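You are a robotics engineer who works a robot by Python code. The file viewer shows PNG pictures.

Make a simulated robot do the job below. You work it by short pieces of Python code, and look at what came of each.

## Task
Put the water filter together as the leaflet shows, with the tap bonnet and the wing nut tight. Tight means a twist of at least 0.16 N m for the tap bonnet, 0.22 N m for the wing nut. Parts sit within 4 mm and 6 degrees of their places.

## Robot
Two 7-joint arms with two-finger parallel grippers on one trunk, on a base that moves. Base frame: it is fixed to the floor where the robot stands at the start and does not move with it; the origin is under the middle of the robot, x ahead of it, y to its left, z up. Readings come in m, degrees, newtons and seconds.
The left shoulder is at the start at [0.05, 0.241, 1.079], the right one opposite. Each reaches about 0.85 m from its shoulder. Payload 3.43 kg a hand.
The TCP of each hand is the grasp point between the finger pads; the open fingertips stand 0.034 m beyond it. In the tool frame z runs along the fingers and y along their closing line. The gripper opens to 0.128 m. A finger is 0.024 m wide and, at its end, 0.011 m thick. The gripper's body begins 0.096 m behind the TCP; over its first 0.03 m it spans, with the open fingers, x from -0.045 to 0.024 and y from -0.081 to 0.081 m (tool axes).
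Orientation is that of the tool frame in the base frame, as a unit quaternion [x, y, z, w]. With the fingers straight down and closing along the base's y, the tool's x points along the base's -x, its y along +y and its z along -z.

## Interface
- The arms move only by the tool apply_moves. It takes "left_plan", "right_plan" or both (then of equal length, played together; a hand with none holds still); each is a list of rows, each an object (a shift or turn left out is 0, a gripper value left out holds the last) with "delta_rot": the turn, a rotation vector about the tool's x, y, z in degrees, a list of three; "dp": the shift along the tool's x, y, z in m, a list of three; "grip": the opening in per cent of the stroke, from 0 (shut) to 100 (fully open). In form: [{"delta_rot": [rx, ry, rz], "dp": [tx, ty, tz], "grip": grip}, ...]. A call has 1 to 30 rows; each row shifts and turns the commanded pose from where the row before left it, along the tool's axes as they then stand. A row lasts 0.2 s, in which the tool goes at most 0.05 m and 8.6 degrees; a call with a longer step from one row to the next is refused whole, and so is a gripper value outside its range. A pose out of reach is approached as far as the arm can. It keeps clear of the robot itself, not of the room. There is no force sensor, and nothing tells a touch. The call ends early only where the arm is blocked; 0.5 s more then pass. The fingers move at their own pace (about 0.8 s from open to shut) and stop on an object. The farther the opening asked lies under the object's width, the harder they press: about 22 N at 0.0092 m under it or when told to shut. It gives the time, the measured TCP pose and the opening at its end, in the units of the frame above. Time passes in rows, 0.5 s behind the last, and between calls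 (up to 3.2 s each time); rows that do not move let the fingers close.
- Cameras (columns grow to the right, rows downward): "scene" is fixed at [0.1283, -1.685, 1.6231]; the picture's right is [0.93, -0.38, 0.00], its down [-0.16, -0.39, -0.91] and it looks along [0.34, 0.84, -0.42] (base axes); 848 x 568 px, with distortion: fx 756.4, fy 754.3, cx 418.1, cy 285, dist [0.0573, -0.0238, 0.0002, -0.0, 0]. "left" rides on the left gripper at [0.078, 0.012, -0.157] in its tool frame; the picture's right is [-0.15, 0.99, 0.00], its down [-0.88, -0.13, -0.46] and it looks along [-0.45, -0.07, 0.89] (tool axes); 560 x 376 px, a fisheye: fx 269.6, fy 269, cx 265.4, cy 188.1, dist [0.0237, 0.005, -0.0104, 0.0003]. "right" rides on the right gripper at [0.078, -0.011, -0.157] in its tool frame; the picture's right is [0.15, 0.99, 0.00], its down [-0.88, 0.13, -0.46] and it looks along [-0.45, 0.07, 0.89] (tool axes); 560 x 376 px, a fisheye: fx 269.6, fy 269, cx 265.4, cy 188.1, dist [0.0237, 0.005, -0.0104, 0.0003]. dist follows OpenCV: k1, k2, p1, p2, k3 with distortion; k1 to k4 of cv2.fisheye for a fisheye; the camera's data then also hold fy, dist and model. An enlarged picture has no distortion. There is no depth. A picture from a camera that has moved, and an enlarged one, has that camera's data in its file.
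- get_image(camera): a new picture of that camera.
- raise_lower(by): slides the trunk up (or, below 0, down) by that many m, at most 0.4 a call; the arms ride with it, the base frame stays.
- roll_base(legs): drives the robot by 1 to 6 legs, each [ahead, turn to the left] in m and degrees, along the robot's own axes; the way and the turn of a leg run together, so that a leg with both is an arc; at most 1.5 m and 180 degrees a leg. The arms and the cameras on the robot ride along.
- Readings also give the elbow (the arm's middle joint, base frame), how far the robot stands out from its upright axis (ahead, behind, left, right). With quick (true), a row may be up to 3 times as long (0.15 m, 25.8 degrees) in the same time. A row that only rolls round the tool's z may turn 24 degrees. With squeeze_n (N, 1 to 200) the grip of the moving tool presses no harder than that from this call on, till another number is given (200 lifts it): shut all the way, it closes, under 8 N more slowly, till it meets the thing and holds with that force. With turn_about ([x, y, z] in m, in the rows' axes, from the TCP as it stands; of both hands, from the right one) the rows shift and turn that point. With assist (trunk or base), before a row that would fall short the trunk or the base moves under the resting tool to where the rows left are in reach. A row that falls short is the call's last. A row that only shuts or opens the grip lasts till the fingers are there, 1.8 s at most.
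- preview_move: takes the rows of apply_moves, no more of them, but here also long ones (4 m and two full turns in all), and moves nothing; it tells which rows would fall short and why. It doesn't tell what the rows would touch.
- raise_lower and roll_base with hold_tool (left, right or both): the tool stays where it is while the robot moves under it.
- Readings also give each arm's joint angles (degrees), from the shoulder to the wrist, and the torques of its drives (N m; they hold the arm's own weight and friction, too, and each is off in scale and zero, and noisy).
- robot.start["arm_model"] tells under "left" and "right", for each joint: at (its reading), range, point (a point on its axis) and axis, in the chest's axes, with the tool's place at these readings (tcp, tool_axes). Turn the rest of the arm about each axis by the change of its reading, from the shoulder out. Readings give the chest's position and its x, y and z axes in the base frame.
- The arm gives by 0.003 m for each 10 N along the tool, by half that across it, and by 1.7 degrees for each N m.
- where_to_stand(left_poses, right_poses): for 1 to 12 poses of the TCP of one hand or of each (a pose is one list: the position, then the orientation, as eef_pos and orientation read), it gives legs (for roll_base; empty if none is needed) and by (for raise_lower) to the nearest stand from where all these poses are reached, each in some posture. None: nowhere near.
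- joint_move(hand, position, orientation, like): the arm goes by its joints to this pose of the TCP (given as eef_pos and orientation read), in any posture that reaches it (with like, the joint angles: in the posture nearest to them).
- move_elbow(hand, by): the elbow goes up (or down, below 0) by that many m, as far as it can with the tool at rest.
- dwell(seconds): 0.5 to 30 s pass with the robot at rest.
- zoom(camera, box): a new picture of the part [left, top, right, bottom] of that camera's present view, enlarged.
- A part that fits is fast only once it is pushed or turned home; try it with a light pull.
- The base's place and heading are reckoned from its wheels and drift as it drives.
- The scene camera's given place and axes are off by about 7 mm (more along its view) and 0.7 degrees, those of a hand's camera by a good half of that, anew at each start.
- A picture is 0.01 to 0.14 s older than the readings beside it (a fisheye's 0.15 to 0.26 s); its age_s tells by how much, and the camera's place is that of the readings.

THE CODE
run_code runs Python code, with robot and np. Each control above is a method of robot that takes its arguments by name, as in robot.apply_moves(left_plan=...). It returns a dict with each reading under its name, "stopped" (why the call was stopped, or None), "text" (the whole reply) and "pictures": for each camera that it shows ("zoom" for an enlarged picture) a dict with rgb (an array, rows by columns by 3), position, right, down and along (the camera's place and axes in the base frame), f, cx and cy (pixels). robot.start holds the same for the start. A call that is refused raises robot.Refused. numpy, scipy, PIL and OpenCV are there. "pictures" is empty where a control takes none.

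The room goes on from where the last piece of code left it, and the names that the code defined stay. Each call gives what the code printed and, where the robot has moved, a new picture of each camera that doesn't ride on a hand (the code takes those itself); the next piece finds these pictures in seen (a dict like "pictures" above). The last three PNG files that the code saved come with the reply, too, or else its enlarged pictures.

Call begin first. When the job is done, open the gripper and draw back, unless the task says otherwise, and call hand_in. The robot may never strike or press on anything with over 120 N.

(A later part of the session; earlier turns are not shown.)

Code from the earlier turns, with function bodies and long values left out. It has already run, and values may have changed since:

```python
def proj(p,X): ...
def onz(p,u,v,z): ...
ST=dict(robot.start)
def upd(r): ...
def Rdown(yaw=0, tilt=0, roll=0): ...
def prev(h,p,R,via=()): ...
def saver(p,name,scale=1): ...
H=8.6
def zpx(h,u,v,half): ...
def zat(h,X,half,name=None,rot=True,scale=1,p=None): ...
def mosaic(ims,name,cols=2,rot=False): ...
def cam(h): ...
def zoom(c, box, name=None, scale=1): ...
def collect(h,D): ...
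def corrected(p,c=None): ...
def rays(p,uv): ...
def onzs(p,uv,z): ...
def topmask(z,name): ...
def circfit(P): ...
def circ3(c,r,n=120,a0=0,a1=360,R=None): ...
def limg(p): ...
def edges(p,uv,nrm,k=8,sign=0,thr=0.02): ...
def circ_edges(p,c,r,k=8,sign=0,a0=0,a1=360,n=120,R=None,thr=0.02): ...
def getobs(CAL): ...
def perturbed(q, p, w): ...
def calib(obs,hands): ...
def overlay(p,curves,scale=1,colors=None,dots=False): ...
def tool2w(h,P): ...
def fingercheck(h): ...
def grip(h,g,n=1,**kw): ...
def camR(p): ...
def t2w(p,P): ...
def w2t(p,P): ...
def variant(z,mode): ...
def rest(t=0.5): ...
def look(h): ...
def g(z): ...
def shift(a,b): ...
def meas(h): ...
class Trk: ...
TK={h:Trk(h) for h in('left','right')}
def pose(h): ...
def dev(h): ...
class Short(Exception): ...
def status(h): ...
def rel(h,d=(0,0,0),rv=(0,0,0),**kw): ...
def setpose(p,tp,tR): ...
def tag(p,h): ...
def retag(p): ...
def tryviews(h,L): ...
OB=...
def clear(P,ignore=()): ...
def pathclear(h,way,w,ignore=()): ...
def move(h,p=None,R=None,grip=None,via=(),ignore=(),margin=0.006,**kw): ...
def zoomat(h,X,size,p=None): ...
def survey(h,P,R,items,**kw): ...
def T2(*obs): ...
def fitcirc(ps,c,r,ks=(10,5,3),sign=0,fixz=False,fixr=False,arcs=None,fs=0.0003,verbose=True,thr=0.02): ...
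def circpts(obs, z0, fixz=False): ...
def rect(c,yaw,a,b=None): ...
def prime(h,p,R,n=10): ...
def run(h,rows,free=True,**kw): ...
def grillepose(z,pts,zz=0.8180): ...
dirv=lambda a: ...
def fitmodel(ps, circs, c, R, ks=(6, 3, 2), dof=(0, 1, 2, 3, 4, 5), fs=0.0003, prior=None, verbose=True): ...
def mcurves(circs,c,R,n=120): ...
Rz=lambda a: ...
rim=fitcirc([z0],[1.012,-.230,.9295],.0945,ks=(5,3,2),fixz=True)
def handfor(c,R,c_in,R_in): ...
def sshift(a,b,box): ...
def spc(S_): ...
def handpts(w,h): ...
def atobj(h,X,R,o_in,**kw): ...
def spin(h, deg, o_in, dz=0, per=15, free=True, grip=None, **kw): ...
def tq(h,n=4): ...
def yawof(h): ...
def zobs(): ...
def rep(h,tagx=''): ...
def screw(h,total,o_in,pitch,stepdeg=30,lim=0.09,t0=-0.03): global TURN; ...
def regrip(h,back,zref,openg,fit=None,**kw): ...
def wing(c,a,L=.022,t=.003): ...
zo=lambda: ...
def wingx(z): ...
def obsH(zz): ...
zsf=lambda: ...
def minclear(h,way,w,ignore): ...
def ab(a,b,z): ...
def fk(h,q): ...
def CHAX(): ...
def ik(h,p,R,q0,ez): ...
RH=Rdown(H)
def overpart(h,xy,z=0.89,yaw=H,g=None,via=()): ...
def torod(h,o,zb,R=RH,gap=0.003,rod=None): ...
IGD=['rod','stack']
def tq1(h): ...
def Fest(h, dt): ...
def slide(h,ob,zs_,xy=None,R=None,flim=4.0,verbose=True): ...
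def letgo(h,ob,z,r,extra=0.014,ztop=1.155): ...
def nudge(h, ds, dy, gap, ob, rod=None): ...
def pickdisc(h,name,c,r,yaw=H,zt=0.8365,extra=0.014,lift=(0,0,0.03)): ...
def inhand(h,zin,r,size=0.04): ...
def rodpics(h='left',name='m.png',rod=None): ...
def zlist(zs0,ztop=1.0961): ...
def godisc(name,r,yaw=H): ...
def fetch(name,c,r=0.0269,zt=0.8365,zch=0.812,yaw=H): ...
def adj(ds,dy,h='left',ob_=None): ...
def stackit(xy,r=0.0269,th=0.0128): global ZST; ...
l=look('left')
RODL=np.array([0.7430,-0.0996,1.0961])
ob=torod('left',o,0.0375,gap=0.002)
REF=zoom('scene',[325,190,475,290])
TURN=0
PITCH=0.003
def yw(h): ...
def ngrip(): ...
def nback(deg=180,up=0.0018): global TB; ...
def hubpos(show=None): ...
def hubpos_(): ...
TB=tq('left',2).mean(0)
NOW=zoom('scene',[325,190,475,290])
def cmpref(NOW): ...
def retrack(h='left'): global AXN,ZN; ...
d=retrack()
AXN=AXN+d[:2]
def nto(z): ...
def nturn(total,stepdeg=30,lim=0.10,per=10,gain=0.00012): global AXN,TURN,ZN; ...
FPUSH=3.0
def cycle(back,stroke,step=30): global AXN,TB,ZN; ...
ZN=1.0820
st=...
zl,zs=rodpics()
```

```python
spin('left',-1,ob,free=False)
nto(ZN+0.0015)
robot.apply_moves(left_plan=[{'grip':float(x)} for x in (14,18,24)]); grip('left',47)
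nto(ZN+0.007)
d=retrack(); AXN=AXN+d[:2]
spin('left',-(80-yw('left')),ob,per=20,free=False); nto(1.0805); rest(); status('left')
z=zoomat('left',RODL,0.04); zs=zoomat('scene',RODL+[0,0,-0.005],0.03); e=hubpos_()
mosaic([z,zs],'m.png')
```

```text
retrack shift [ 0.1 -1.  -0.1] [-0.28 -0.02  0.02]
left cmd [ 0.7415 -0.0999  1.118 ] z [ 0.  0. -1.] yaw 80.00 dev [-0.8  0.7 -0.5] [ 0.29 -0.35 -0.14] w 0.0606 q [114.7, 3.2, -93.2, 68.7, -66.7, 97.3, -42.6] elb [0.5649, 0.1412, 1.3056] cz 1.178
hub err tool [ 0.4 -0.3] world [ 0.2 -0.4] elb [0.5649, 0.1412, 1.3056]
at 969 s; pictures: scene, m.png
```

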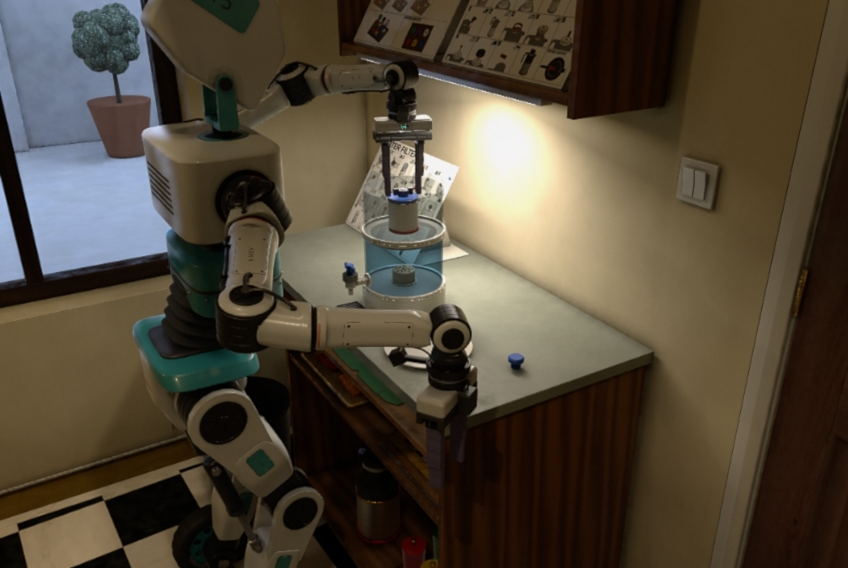

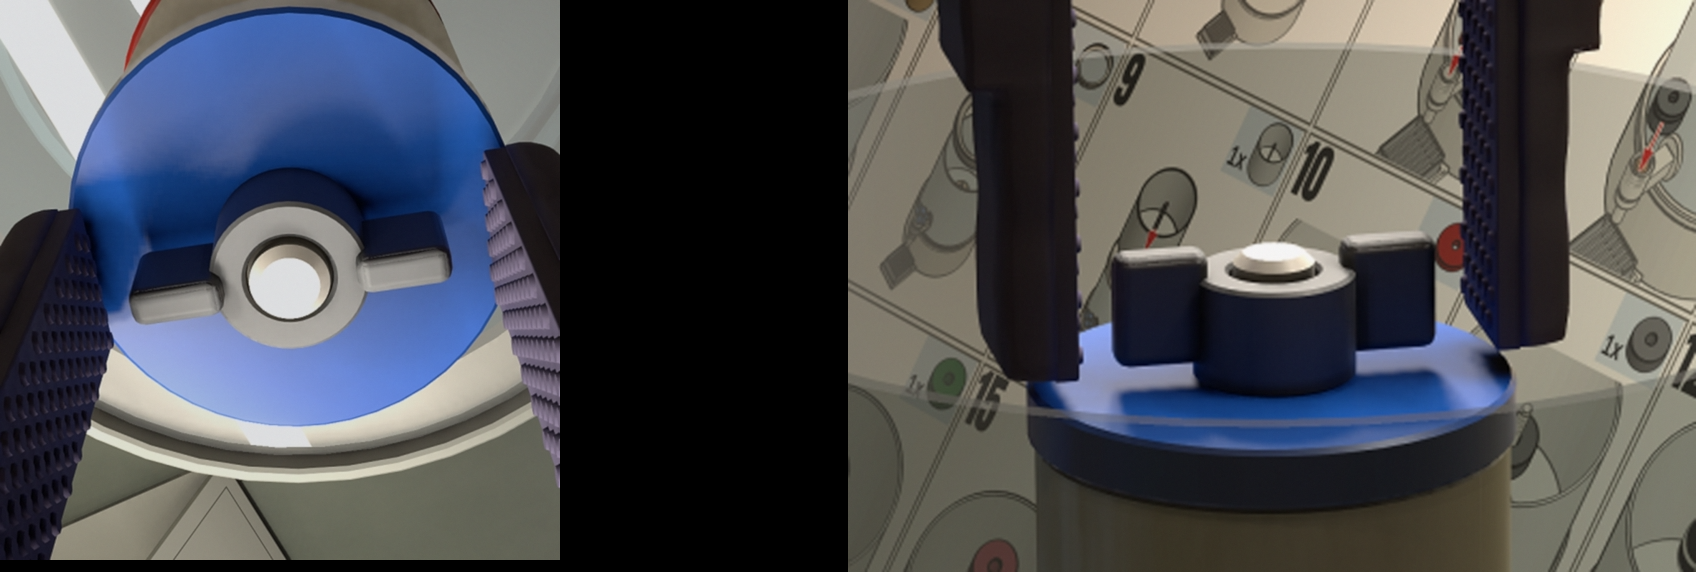

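```python
TB=tq('left',4).mean(0); print('zero',TB[6])
w=0.046/0.00128
robot.apply_moves(left_plan=[{'grip':float(x)} for x in (w+5,w+2,w,w-2,w-5,w-9)]); print(grip('left',0,2))
print('F',Fest('left',tq('left',2).mean(0)-TB).round(1))
nto(1.0772); t=tq('left',2).mean(0); print('F',Fest('left',t-TB).round(1),t[6]-TB[6])
REF2=zoom('scene',[325,190,475,290]); W0=zoomat('left',RODL,0.04)
for i in range(5):
    spin('left',3,ob,free=False); t1=tq1('left')[6]; t=tq('left',2).mean(0)
    N=zoom('scene',[325,190,475,290])
    print('yaw %.1f'%yw('left'),'twist now %.3f then %.3f'%(TB[6]-t1,TB[6]-t[6]),'F',Fest('left',t-TB).round(1),'tap',sshift(REF2,N,(95,405,190,530))[0],'red',sshift(REF2,N,(355,205,535,255))[0],dev('left')[1])
    if TB[6]-t[6]>0.31: break
W1=zoomat('left',RODL,0.04)
mosaic([W0,W1],'m.png')
```

```text
zero -0.03
0.0471
F [0.  0.  0.1]
F [0.5 0.4 5.6] 0.015
yaw 77.0 twist now 0.300 then 0.195 F [0.7 0.4 5.5] tap [-0.1 -0. ] red [-0. -0.] [ 0.21 -0.27  0.09]
yaw 74.0 twist now 0.300 then 0.225 F [0.7 0.3 5.4] tap [-0.2 -0. ] red [-0.1  0. ] [ 0.12 -0.34  0.47]
yaw 71.0 twist now 0.330 then 0.230 F [0.6 0.2 4.8] tap [-0.2 -0.1] red [-0.1  0. ] [ 0.17 -0.44  0.2 ]
yaw 68.0 twist now 0.360 then 0.275 F [0.4 0.1 4.8] tap [-0.3 -0.1] red [-0.1  0. ] [ 0.1  -0.35  0.24]
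yaw 65.0 twist now 0.360 then 0.230 F [ 0.2 -0.1  5. ] tap [-0.4 -0.2] red [-0.1  0. ] [ 0.09 -0.35  0.25]
at 983 s; pictures: scene, m.png
```

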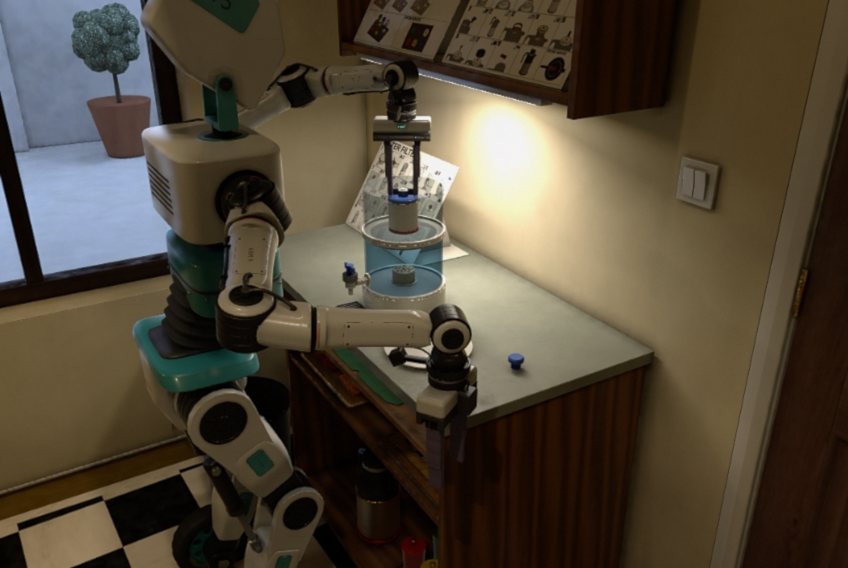

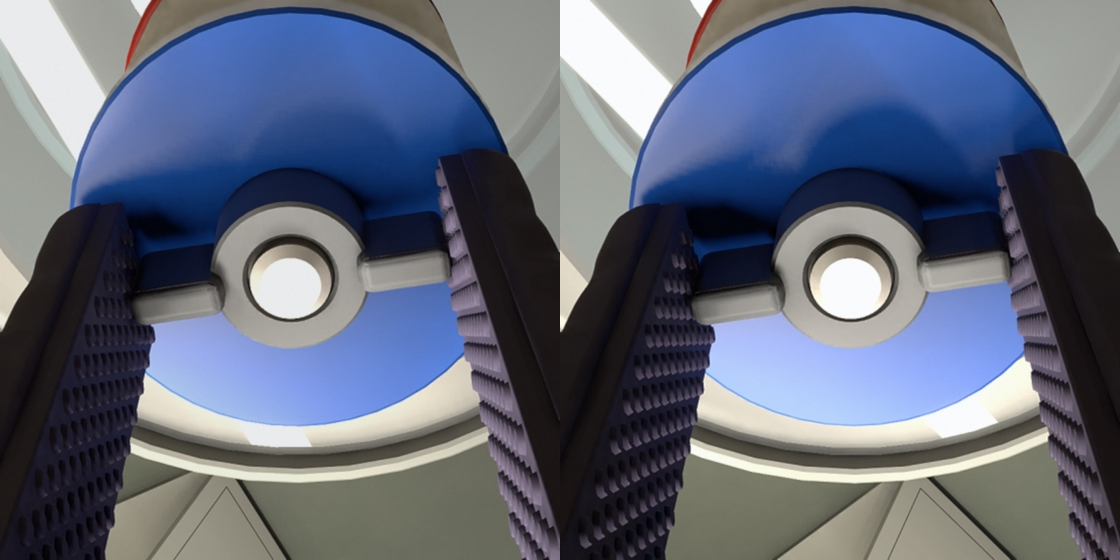

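```python
nto(1.0750); t=tq('left',2).mean(0); print('F',Fest('left',t-TB).round(1),TB[6]-t[6])
for i in range(5):
    spin('left',2,ob,free=False); t1=tq1('left')[6]; T_=tq('left',2); t=T_.mean(0)
    N=zoom('scene',[325,190,475,290])
    print('yaw %.1f'%yw('left'),'twist now %.3f then'%(TB[6]-t1),(TB[6]-T_[:,6]).round(2),'F',Fest('left',t-TB).round(1),'tap',sshift(REF2,N,(95,405,190,530))[0],dev('left')[1])
    if TB[6]-t1>0.40: break
W2=zoomat('left',RODL,0.04)
mosaic([W1,W2],'m.png')
```

```text
F [0.7 0.1 8.6] 0.15
yaw 63.0 twist now 0.400 then [0.32 0.24] F [0.6 0.2 8.7] tap [-0.6 -0.4] [ 0.08 -0.35  0.5 ]
yaw 61.0 twist now 0.420 then [0.31 0.23] F [0.8 0.3 8.9] tap [-0.7 -0.5] [-0.02 -0.41  0.44]
at 987 s; pictures: scene, m.png
```

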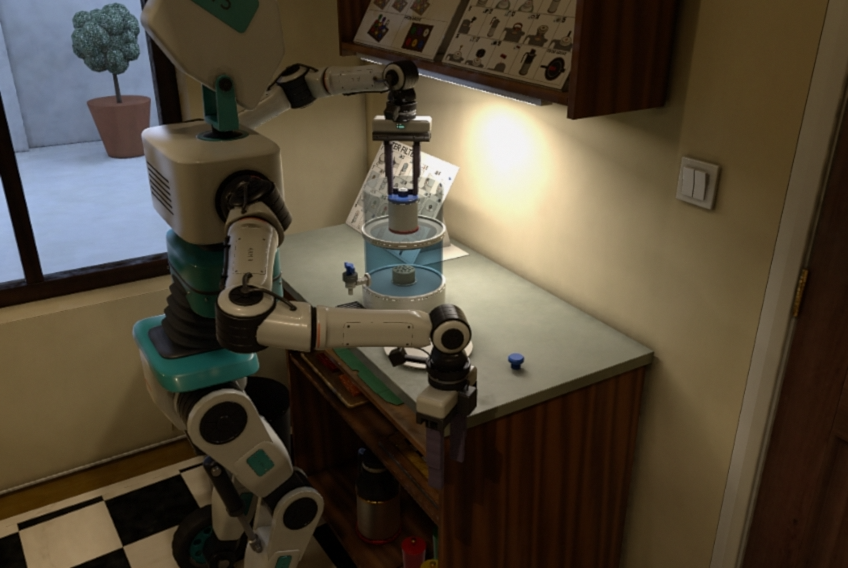

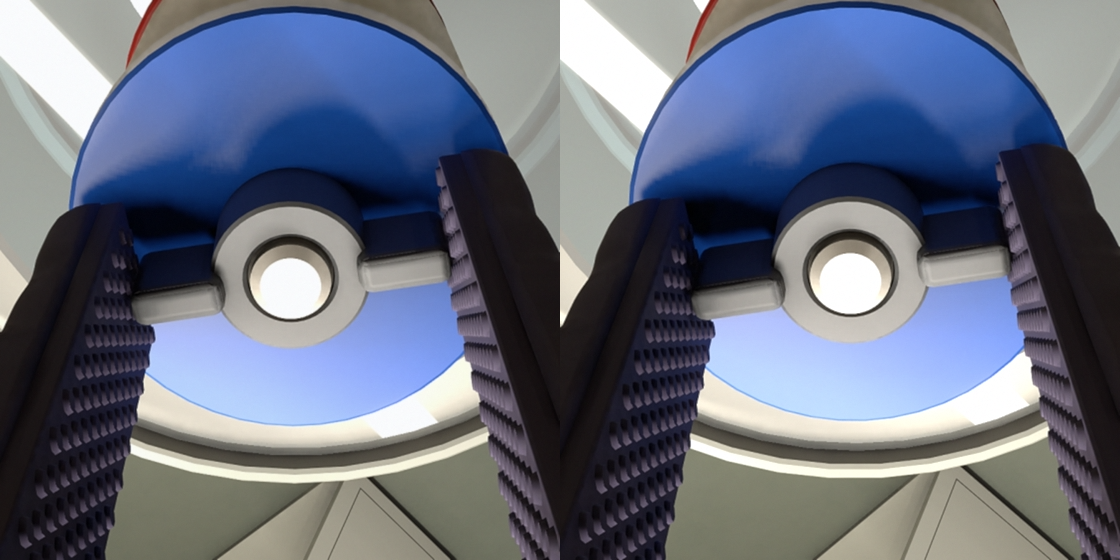

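```python
rest(1.0); nto(1.0790)
robot.apply_moves(left_plan=[{'grip':float(x)} for x in (30,35,40)]); grip('left',48)
nto(1.090); d=retrack()
move('left',np.r_[pose('left')[0][:2],1.16],Rdown(H),ignore=IGD,via=[(np.r_[pose('left')[0][:2],1.16],Rdown(61))],grip=75)
l=look('left'); zl=zoomat('left',RODL+[0,0,-0.02],0.11,l); zs=zoomat('scene',[0.742,-0.1,1.05],0.075)
mosaic([zl,zs],'m.png'); cmpref(zoom('scene',[325,190,475,290]))
rim=fitcirc([zl],np.r_[RODL[:2],1.101],0.0945,ks=(10,5,3),fixz=True)
mosaic([overlay(zl,[circ3(rim[:3],rim[3])])],'m2.png',1)
```

```text
retrack shift [ 0.1  0.1 -0.3] [ 0.15 -0.31 -0.12]
CLEARANCE {'cabinet': 0.005}
Traceback (most recent call last):
  File "code164", line 4, in <module>
    move('left',np.r_[pose('left')[0][:2],1.16],Rdown(H),ignore=IGD,via=[(np.r_[pose('left')[0][:2],1.16],Rdown(61))],grip=75)
    ~~~~^^^^^^^^^^^^^^^^^^^^^^^^^^^^^^^^^^^^^^^^^^^^^^^^^^^^^^^^^^^^^^^^^^^^^^^^^^^^^^^^^^^^^^^^^^^^^^^^^^^^^^^^^^^^^^^^^^^^^^
  File "code27", line 45, in move
    if bad: print('CLEARANCE',bad); raise Short()
                                    ^^^^^^^^^^^^^
Short
at 995 s; pictures: scene
```

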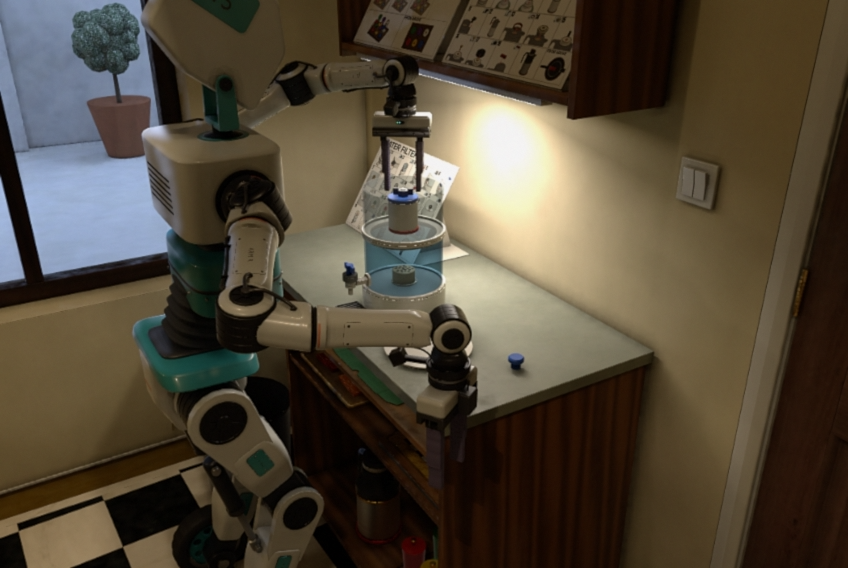

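```python
xy=pose('left')[0][:2]
move('left',np.r_[xy,1.158],Rdown(H),ignore=IGD,via=[(np.r_[xy,1.142],Rdown(61)),(np.r_[xy,1.142],Rdown(H))],grip=60)
l=look('left'); zl=zoomat('left',RODL+[0,0,-0.02],0.12,l); zs=zoomat('scene',[0.742,-0.1,1.06],0.08)
cmpref(zoom('scene',[325,190,475,290]))
rim=fitcirc([zl,zs],np.r_[RODL[:2],1.101],0.0945,ks=(8,5,3))
mosaic([overlay(zl,[circ3(rim[:3],rim[3])]),overlay(zs,[circ3(rim[:3],rim[3])])],'m.png'); mosaic([zl,zs],'m2.png')
```

```text
left cmd [ 0.7416 -0.0997  1.158 ] z [-0. -0. -1.] yaw 8.57 dev [-0.1  0.4 -0.1] [-0.11  0.2  -0.2 ] w 0.0768 q [113.9, 1.2, -84.6, 62.2, -70.5, 105.9, -115.4] elb [0.5682, 0.1282, 1.3059] cz 1.1779
tap (array([-2.2, -0.6], dtype=float32), 1.0)
stone (array([-1.2,  0.1], dtype=float32), 1.0)
collarL (array([-1.6, -0.2], dtype=float32), 0.99)
collarR (array([-1.4,  0.1], dtype=float32), 0.99)
red (array([-2.4, -0.3], dtype=float32), 1.0)
baseR (array([-0.7, -0.6], dtype=float32), 1.0)
leaflet (array([-0., -0.], dtype=float32), 1.0)
circle [ 0.7403 -0.1014  1.1017  0.0928] n [90, 76] inl 0.45 med mm 0.35
at 998 s; pictures: scene, m.png, m2.png
```

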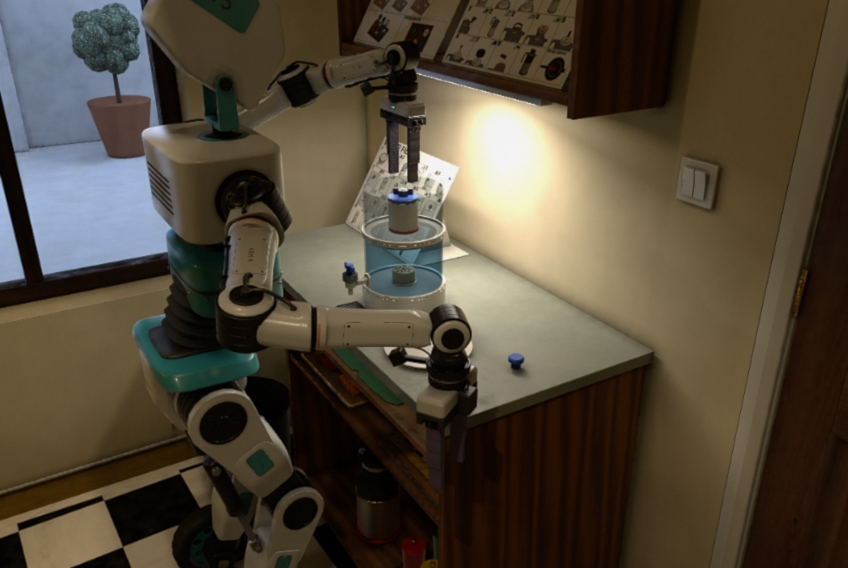

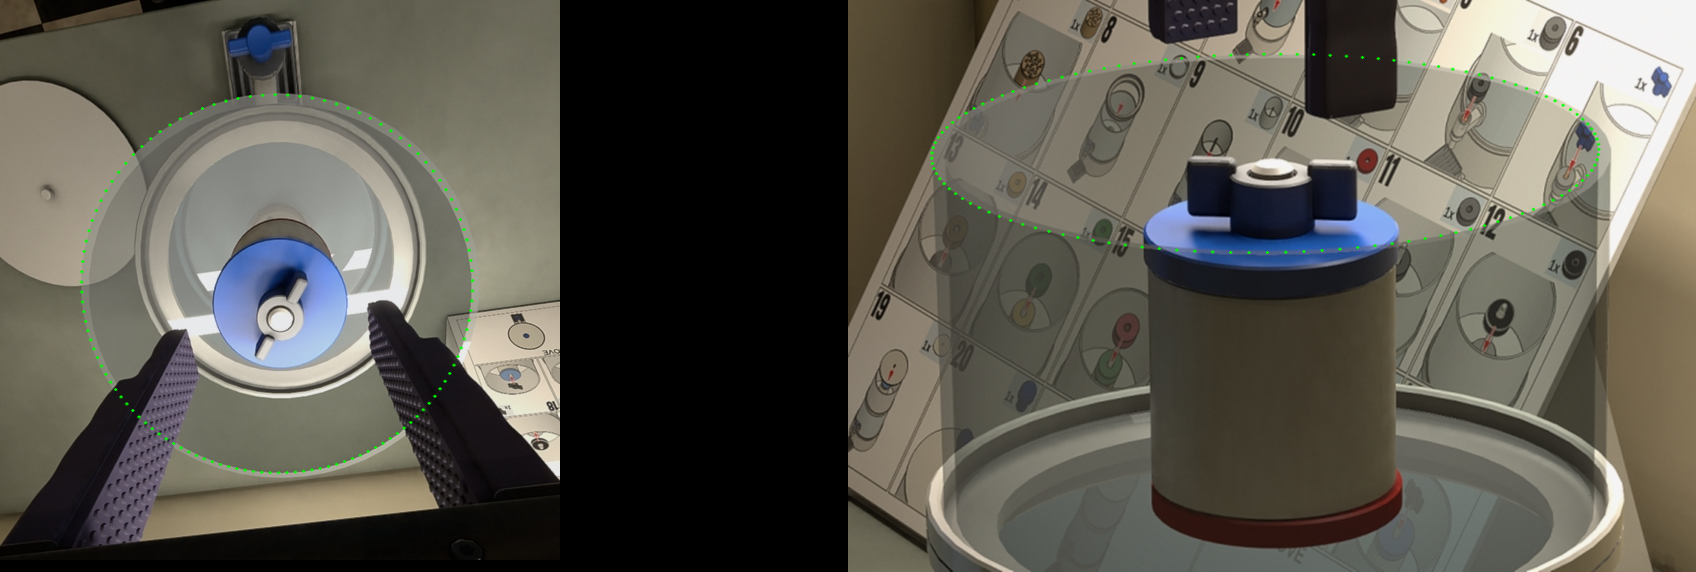

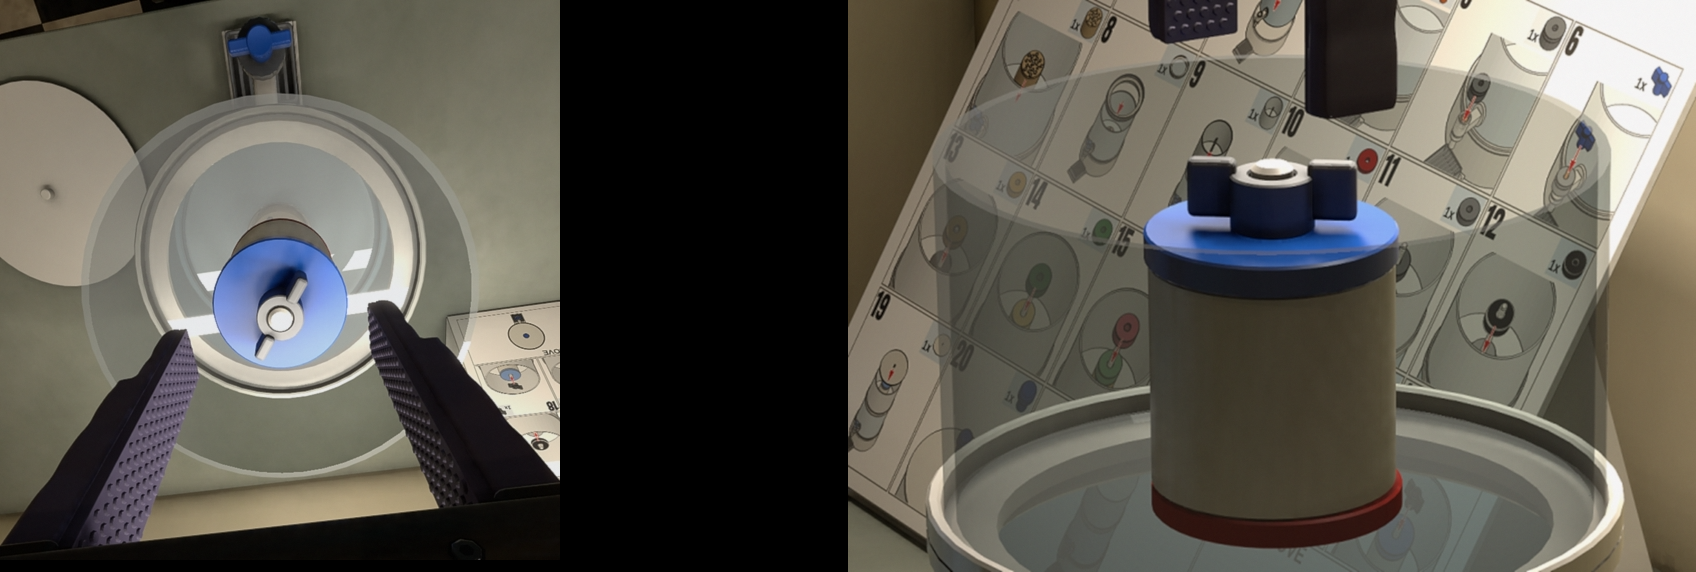

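```python
OB['stack'][4]=1.10; OB['upper'][:2]=[0.742,-0.100]; OB['upper'][4]=1.104
RO=Rdown(40,5,-45); PO=np.array([0.675,0.115,1.06])
move('left',PO,RO,via=[(np.array([0.68,0.10,1.158]),RH),(np.array([0.675,0.14,1.10]),Rdown(25,0,-15))],grip=10)
RR=Rdown(-10); print(dev('right'))
move('right',[0.742,-0.100,1.16],RR,via=[(np.array([0.60,-0.72,0.93]),Rdown(-45)),(np.array([0.70,-0.52,1.0]),Rdown(-30)),(np.array([0.73,-0.33,1.16]),RR)],ignore=['table'],grip=14)
r=look('right'); RREF=zoomat('right',RODL,0.125,r); l=cam('left'); zl=zoomat('left',RODL,0.12,l); zr=zoomat('right',RODL,0.03,r)
mosaic([RREF,zr,zl,l,r],'m.png',3)
```

```text
left cmd [0.675  0.1149 1.06  ] z [ 0.519 -0.484 -0.705] yaw 40.02 dev [-0.4 -0.4  0.2] [-0.12  0.21 -0.16] w 0.0125 q [101.9, 79.6, -92.4, 128.6, -80.1, 50.8, -98.0] elb [0.3121, 0.4103, 1.1941] cz 1.1779
(array([-1.1, -1.6,  1.7]), array([ 0.16, -0.2 , -0.3 ]))
right cmd [ 0.7419 -0.1     1.1599] z [-0. -0. -1.] yaw -10.00 dev [-1.1 -0.  -0.7] [-0.21  0.13 -0.21] w 0.0182 q [120.4, 10.0, -94.8, 70.7, -61.7, 100.6, -99.0] elb [0.6326, -0.3709, 1.3334] cz 1.1786
at 1006 s; pictures: scene, m.png
```

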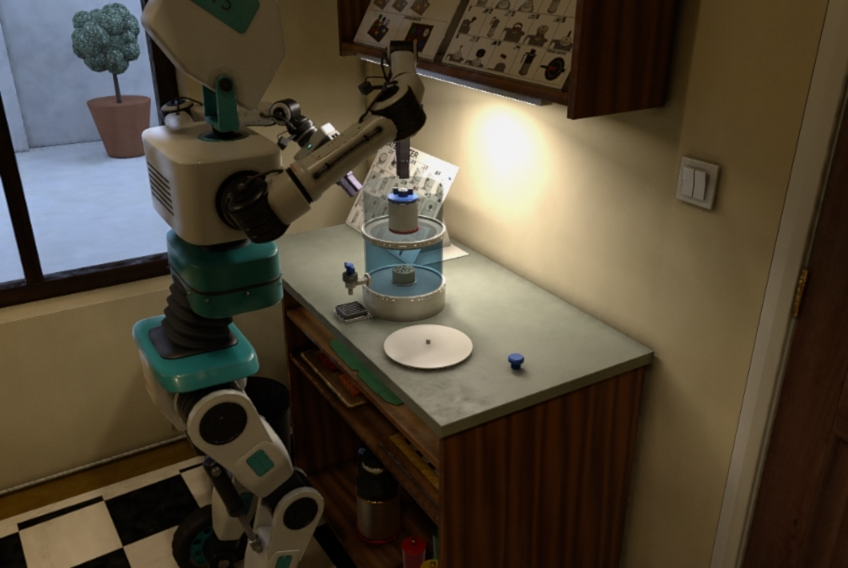

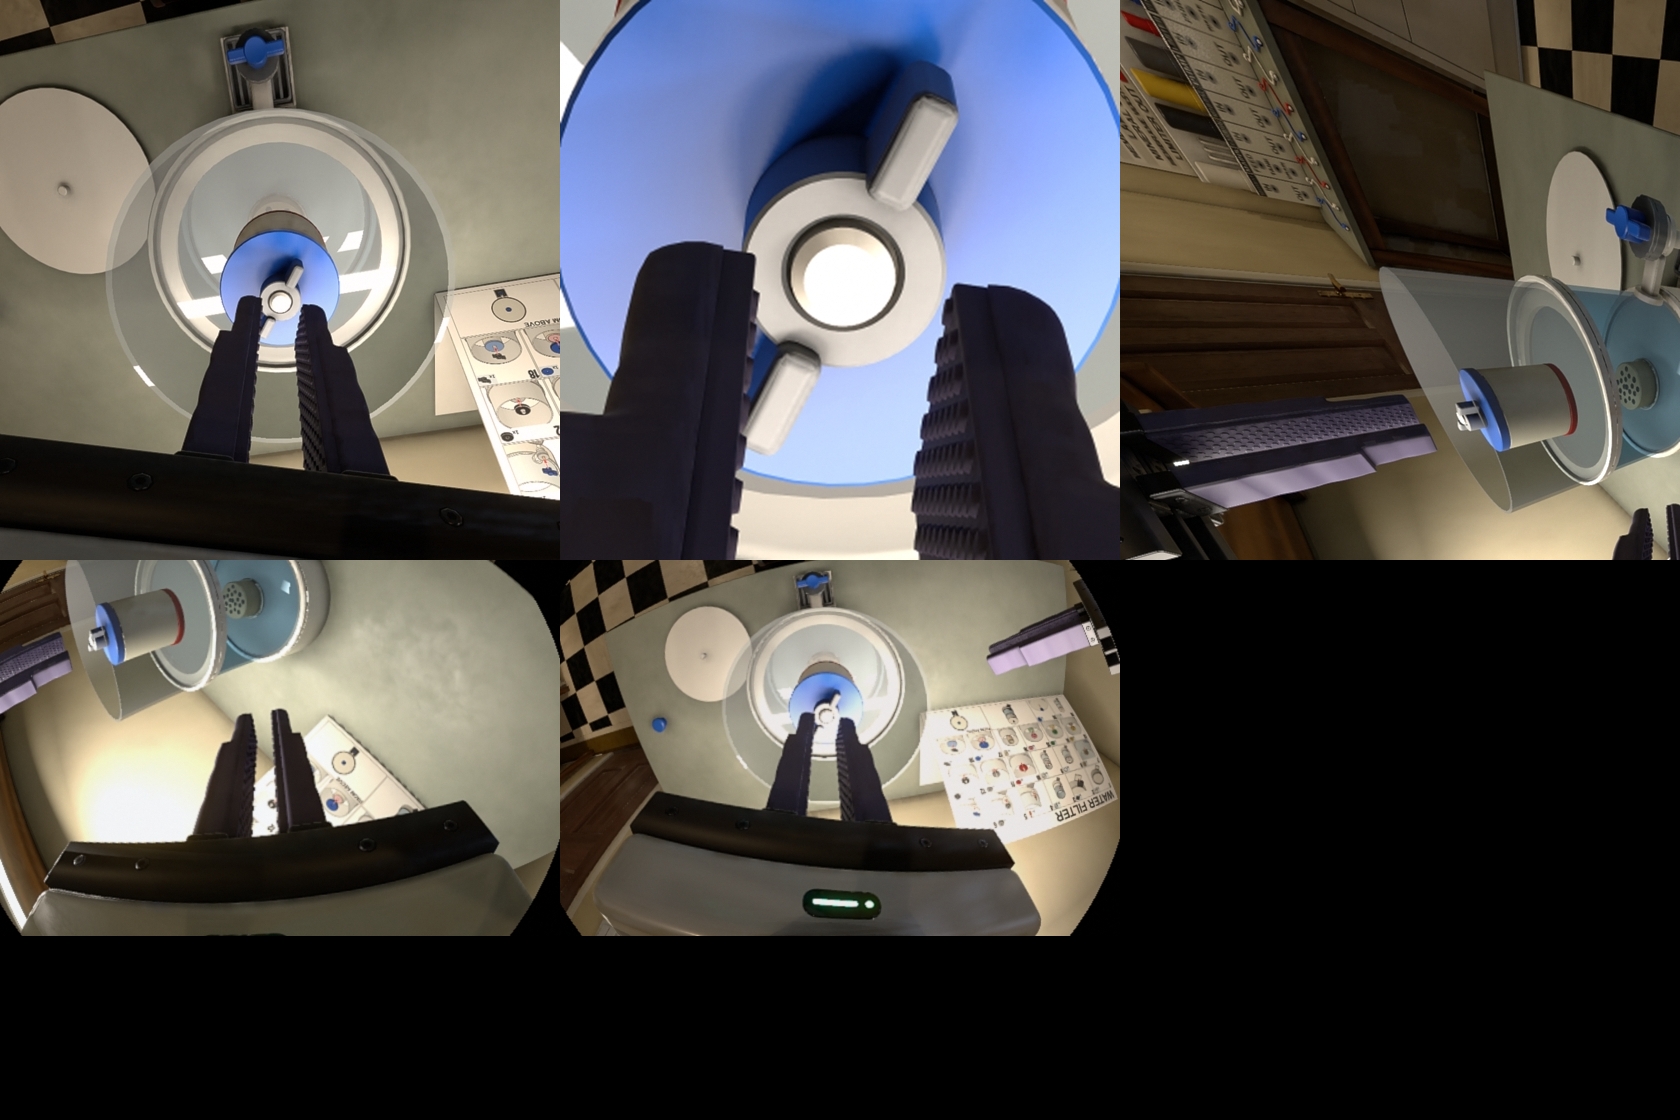

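```python
AXR=onz(corrected(zr),283,279,1.0961); print(AXR, w2t(zr,AXR), pose('right')[0]); PREFR=pose('right')[0]
LID=np.array([0.7052,-0.3369,0.8255])
move('right',[0.705,-0.337,0.89],RR,via=[(np.array([0.72,-0.33,1.16]),RR)],grip=22)
RO=Rdown(38,-15,-62); C=np.array([0.742,-0.10,1.125])-0.37*np.array([np.cos(np.radians(-58)),np.sin(np.radians(-58)),0]); PO=C-RO.apply([0.078,0.012,-0.157]); print(PO,prev('left',PO,RO))
r=look('right'); za=zoomat('right',LID-[0,0,0.012],0.125,r); zb=zoomat('right',LID,0.02,r); 
mosaic([za,overlay(zb,[LID,circ3(LID,0.0045,40)]),r],'m.png',3)
```

```text
[ 0.7426 -0.0992  1.0961] [-0.0006  0.0009  0.0638] [ 0.7419 -0.1     1.1599]
right cmd [ 0.7051 -0.3371  0.89  ] z [ 0. -0. -1.] yaw -10.01 dev [ 0.9 -1.8  0. ] [ 0.    0.01 -0.2 ] w 0.0285 q [98.4, 57.7, -110.4, 117.1, -92.1, 76.2, -102.2] elb [0.5798, -0.6, 1.1974] cz 1.1791
[0.6702 0.1111 1.0549] every row is in reach
at 1010 s; pictures: scene, m.png
```

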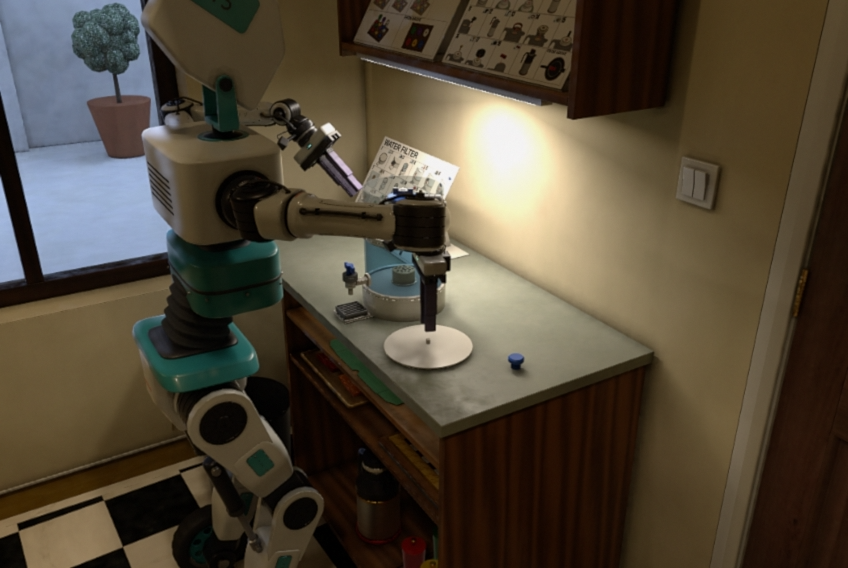

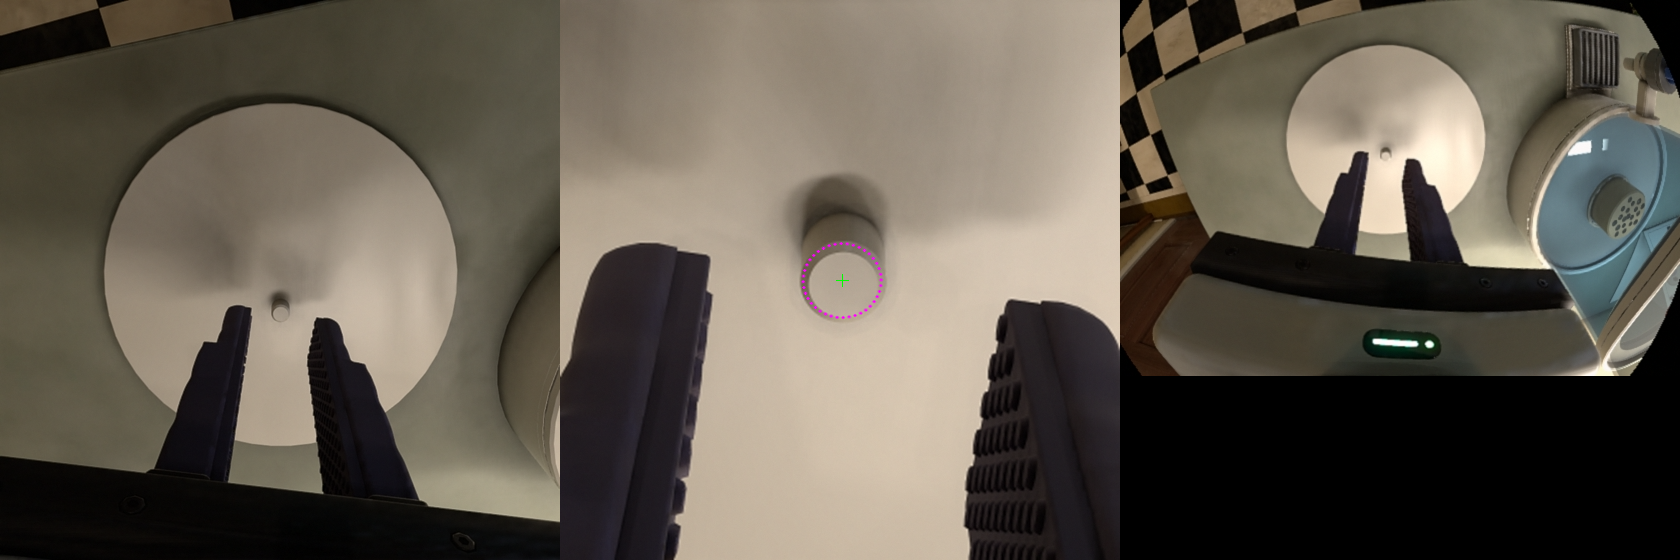

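```python
move('left',PO,RO)
zs=zoomat('scene',LID,0.03); zs2=zoomat('scene',LID,0.08)
X,e=T2((zb,283,285),(zs,*proj(corrected(zs),LID)[0])); print(X,e)
lid=fitcirc([za,zs2],np.r_[LID[:2],0.813],0.098,ks=(10,5,3))
l=look('left'); zl=zoomat('left',[0.742,-0.1,1.10],0.12,l)
mosaic([overlay(zs,[LID,LID-[0,0,0.011]]),overlay(zs2,[circ3(lid[:3],lid[3])]),zl,l],'m.png')
```

```text
left cmd [0.6702 0.1111 1.0549] z [ 0.321 -0.831 -0.453] yaw 38.00 dev [0.  1.2 1.4] [-0.14  0.17  0.  ] w 0.0125 q [88.3, 80.1, -91.1, 112.4, -35.1, 49.8, -150.5] elb [0.3133, 0.409, 1.1748] cz 1.1791
[ 0.7055 -0.3367  0.8254] [0.0002, 0.0002]
circle [ 0.7053 -0.3369  0.8101  0.0977] n [107, 96] inl 0.82 med mm 0.11
at 1012 s; pictures: scene, m.png
```

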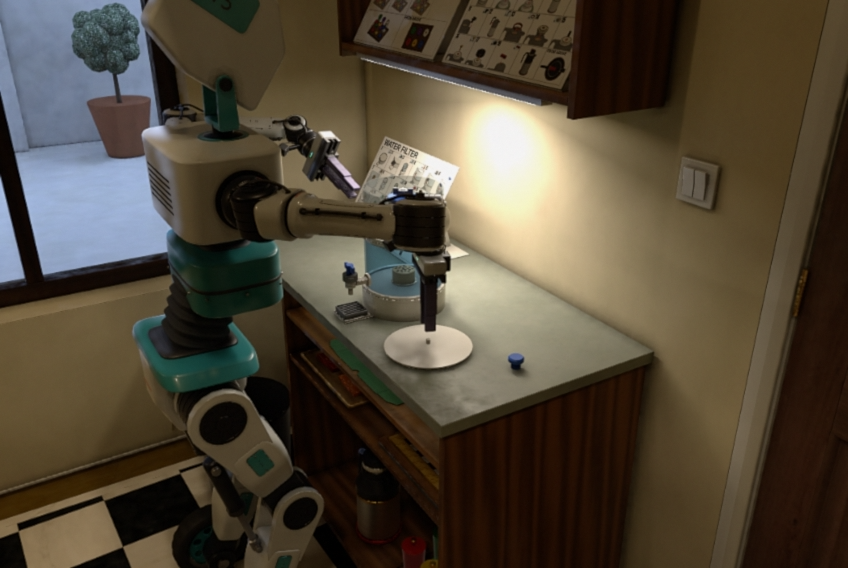

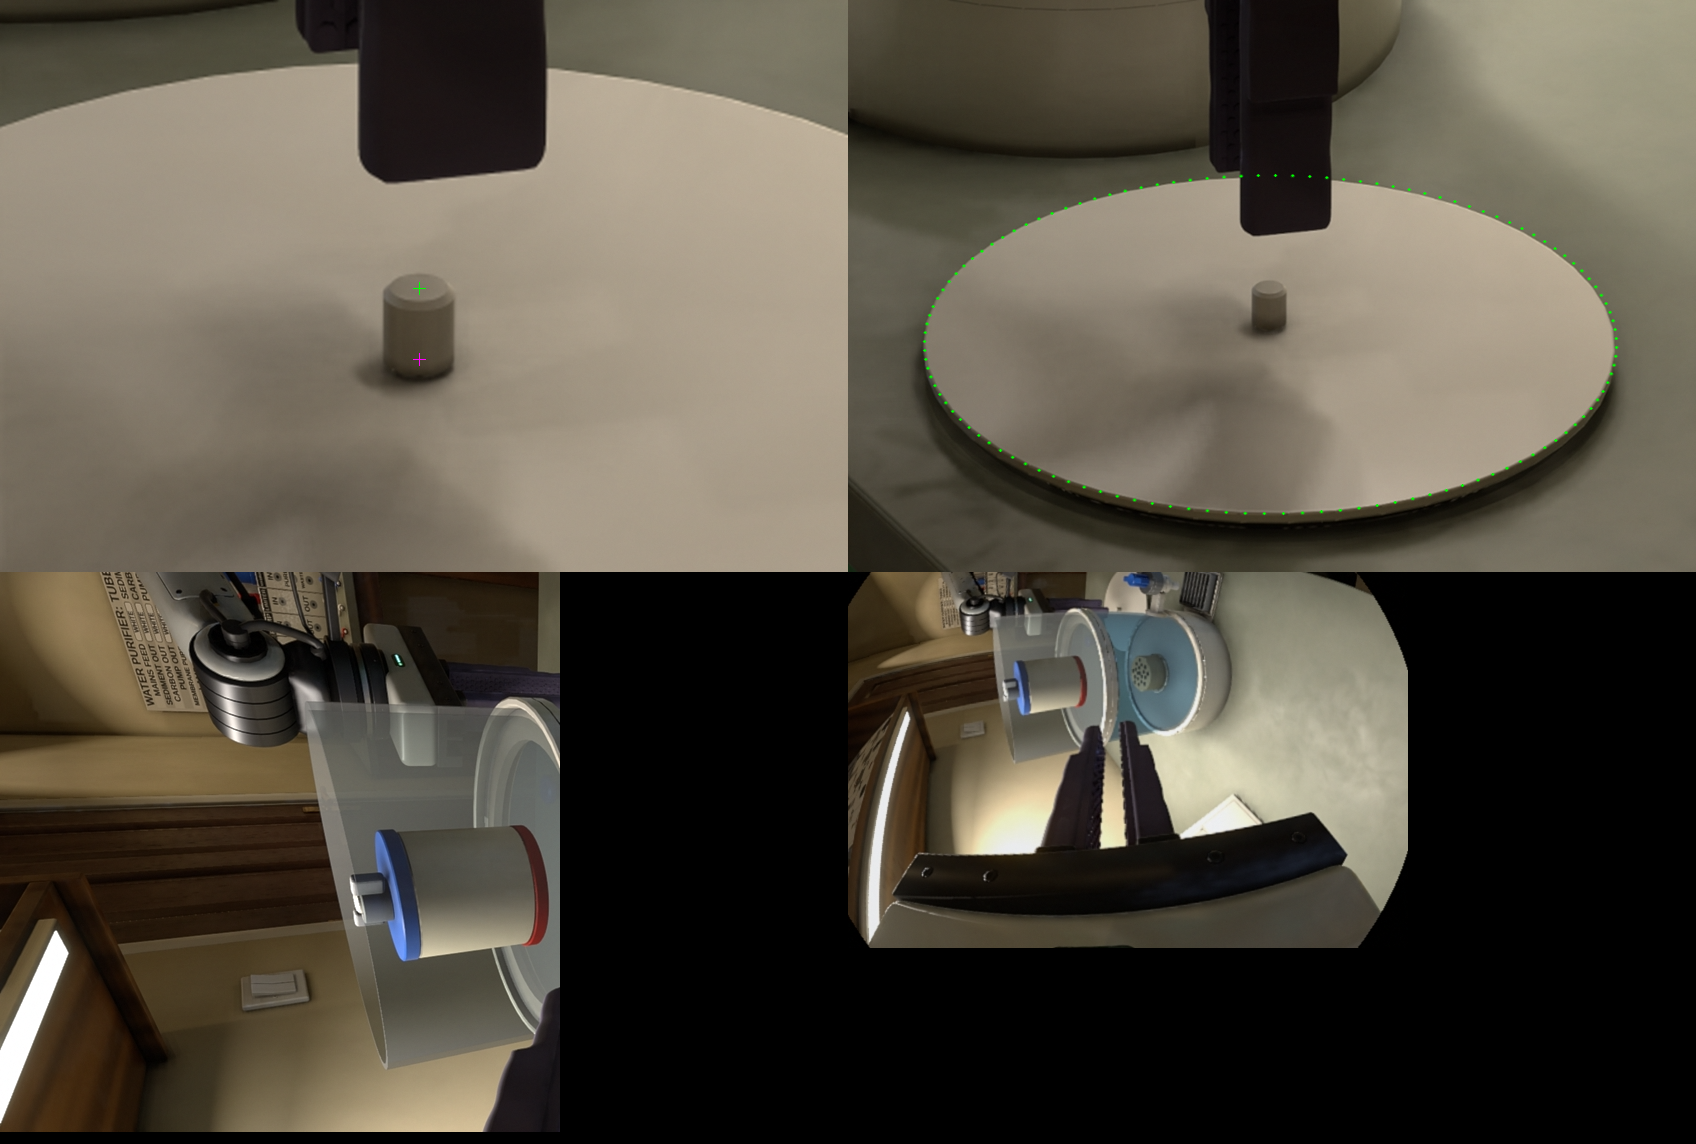

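```python
LID=np.array([0.7054,-0.3368,0.8255]); IGL=['lid','lidpin','table']
move('right',np.r_[LID[:2],0.868],RR,ignore=IGL,quiet=True,grip=18)
z=zoomat('right',LID,0.02); c2=fitcirc([z],LID,0.0039,fixz=True,fixr=True,ks=(10,5,3)); assert np.linalg.norm(c2[:2]-LID[:2])<0.002
t0=tq1('right')
move('right',np.r_[c2[:2],0.8497],RR,ignore=IGL,step=0.006,quiet=True); print(dev('right'),Fest('right',tq1('right')-t0).round(1))
zs0=zoomat('scene',LID,0.03)
robot.apply_moves(right_plan=[{'grip':float(x)} for x in (14,11,9,7,5,2)]); print(grip('right',0,2))
t0=tq('right',2).mean(0); z0=zoomat('right',LID,0.125)
OB.pop('lid'); OB.pop('lidpin')
rel('right',[0,0,0.012],step=0.004,ignore=IGL); print(Fest('right',tq('right',2).mean(0)-t0).round(1))
z1=zoomat('right',LID+[0,0,0.012],0.125); zs=zoomat('scene',LID,0.08)
mosaic([zs0,zs,z0,z1],'m.png')
```

```text
circle [ 0.7062 -0.3371  0.8255  0.0039] n [120] inl 1.0 med mm 0.12
(array([ 0.2, -0.1, -0.4]), array([-0.08,  0.34, -0.21])) [-0.4 -0.2  0.5]
0.0093
right cmd [ 0.7063 -0.3371  0.8617] z [-0. -0. -1.] yaw -10.01 dev [1.3 0.4 0.1] [-0.09  0.22 -0.2 ] w 0.0093 q [95.0, 56.4, -112.2, 115.2, -95.2, 72.6, -102.0] elb [0.5823, -0.5926, 1.1885] cz 1.1806
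[-0.1  0.  -1.4]
at 1019 s; pictures: scene, m.png
```

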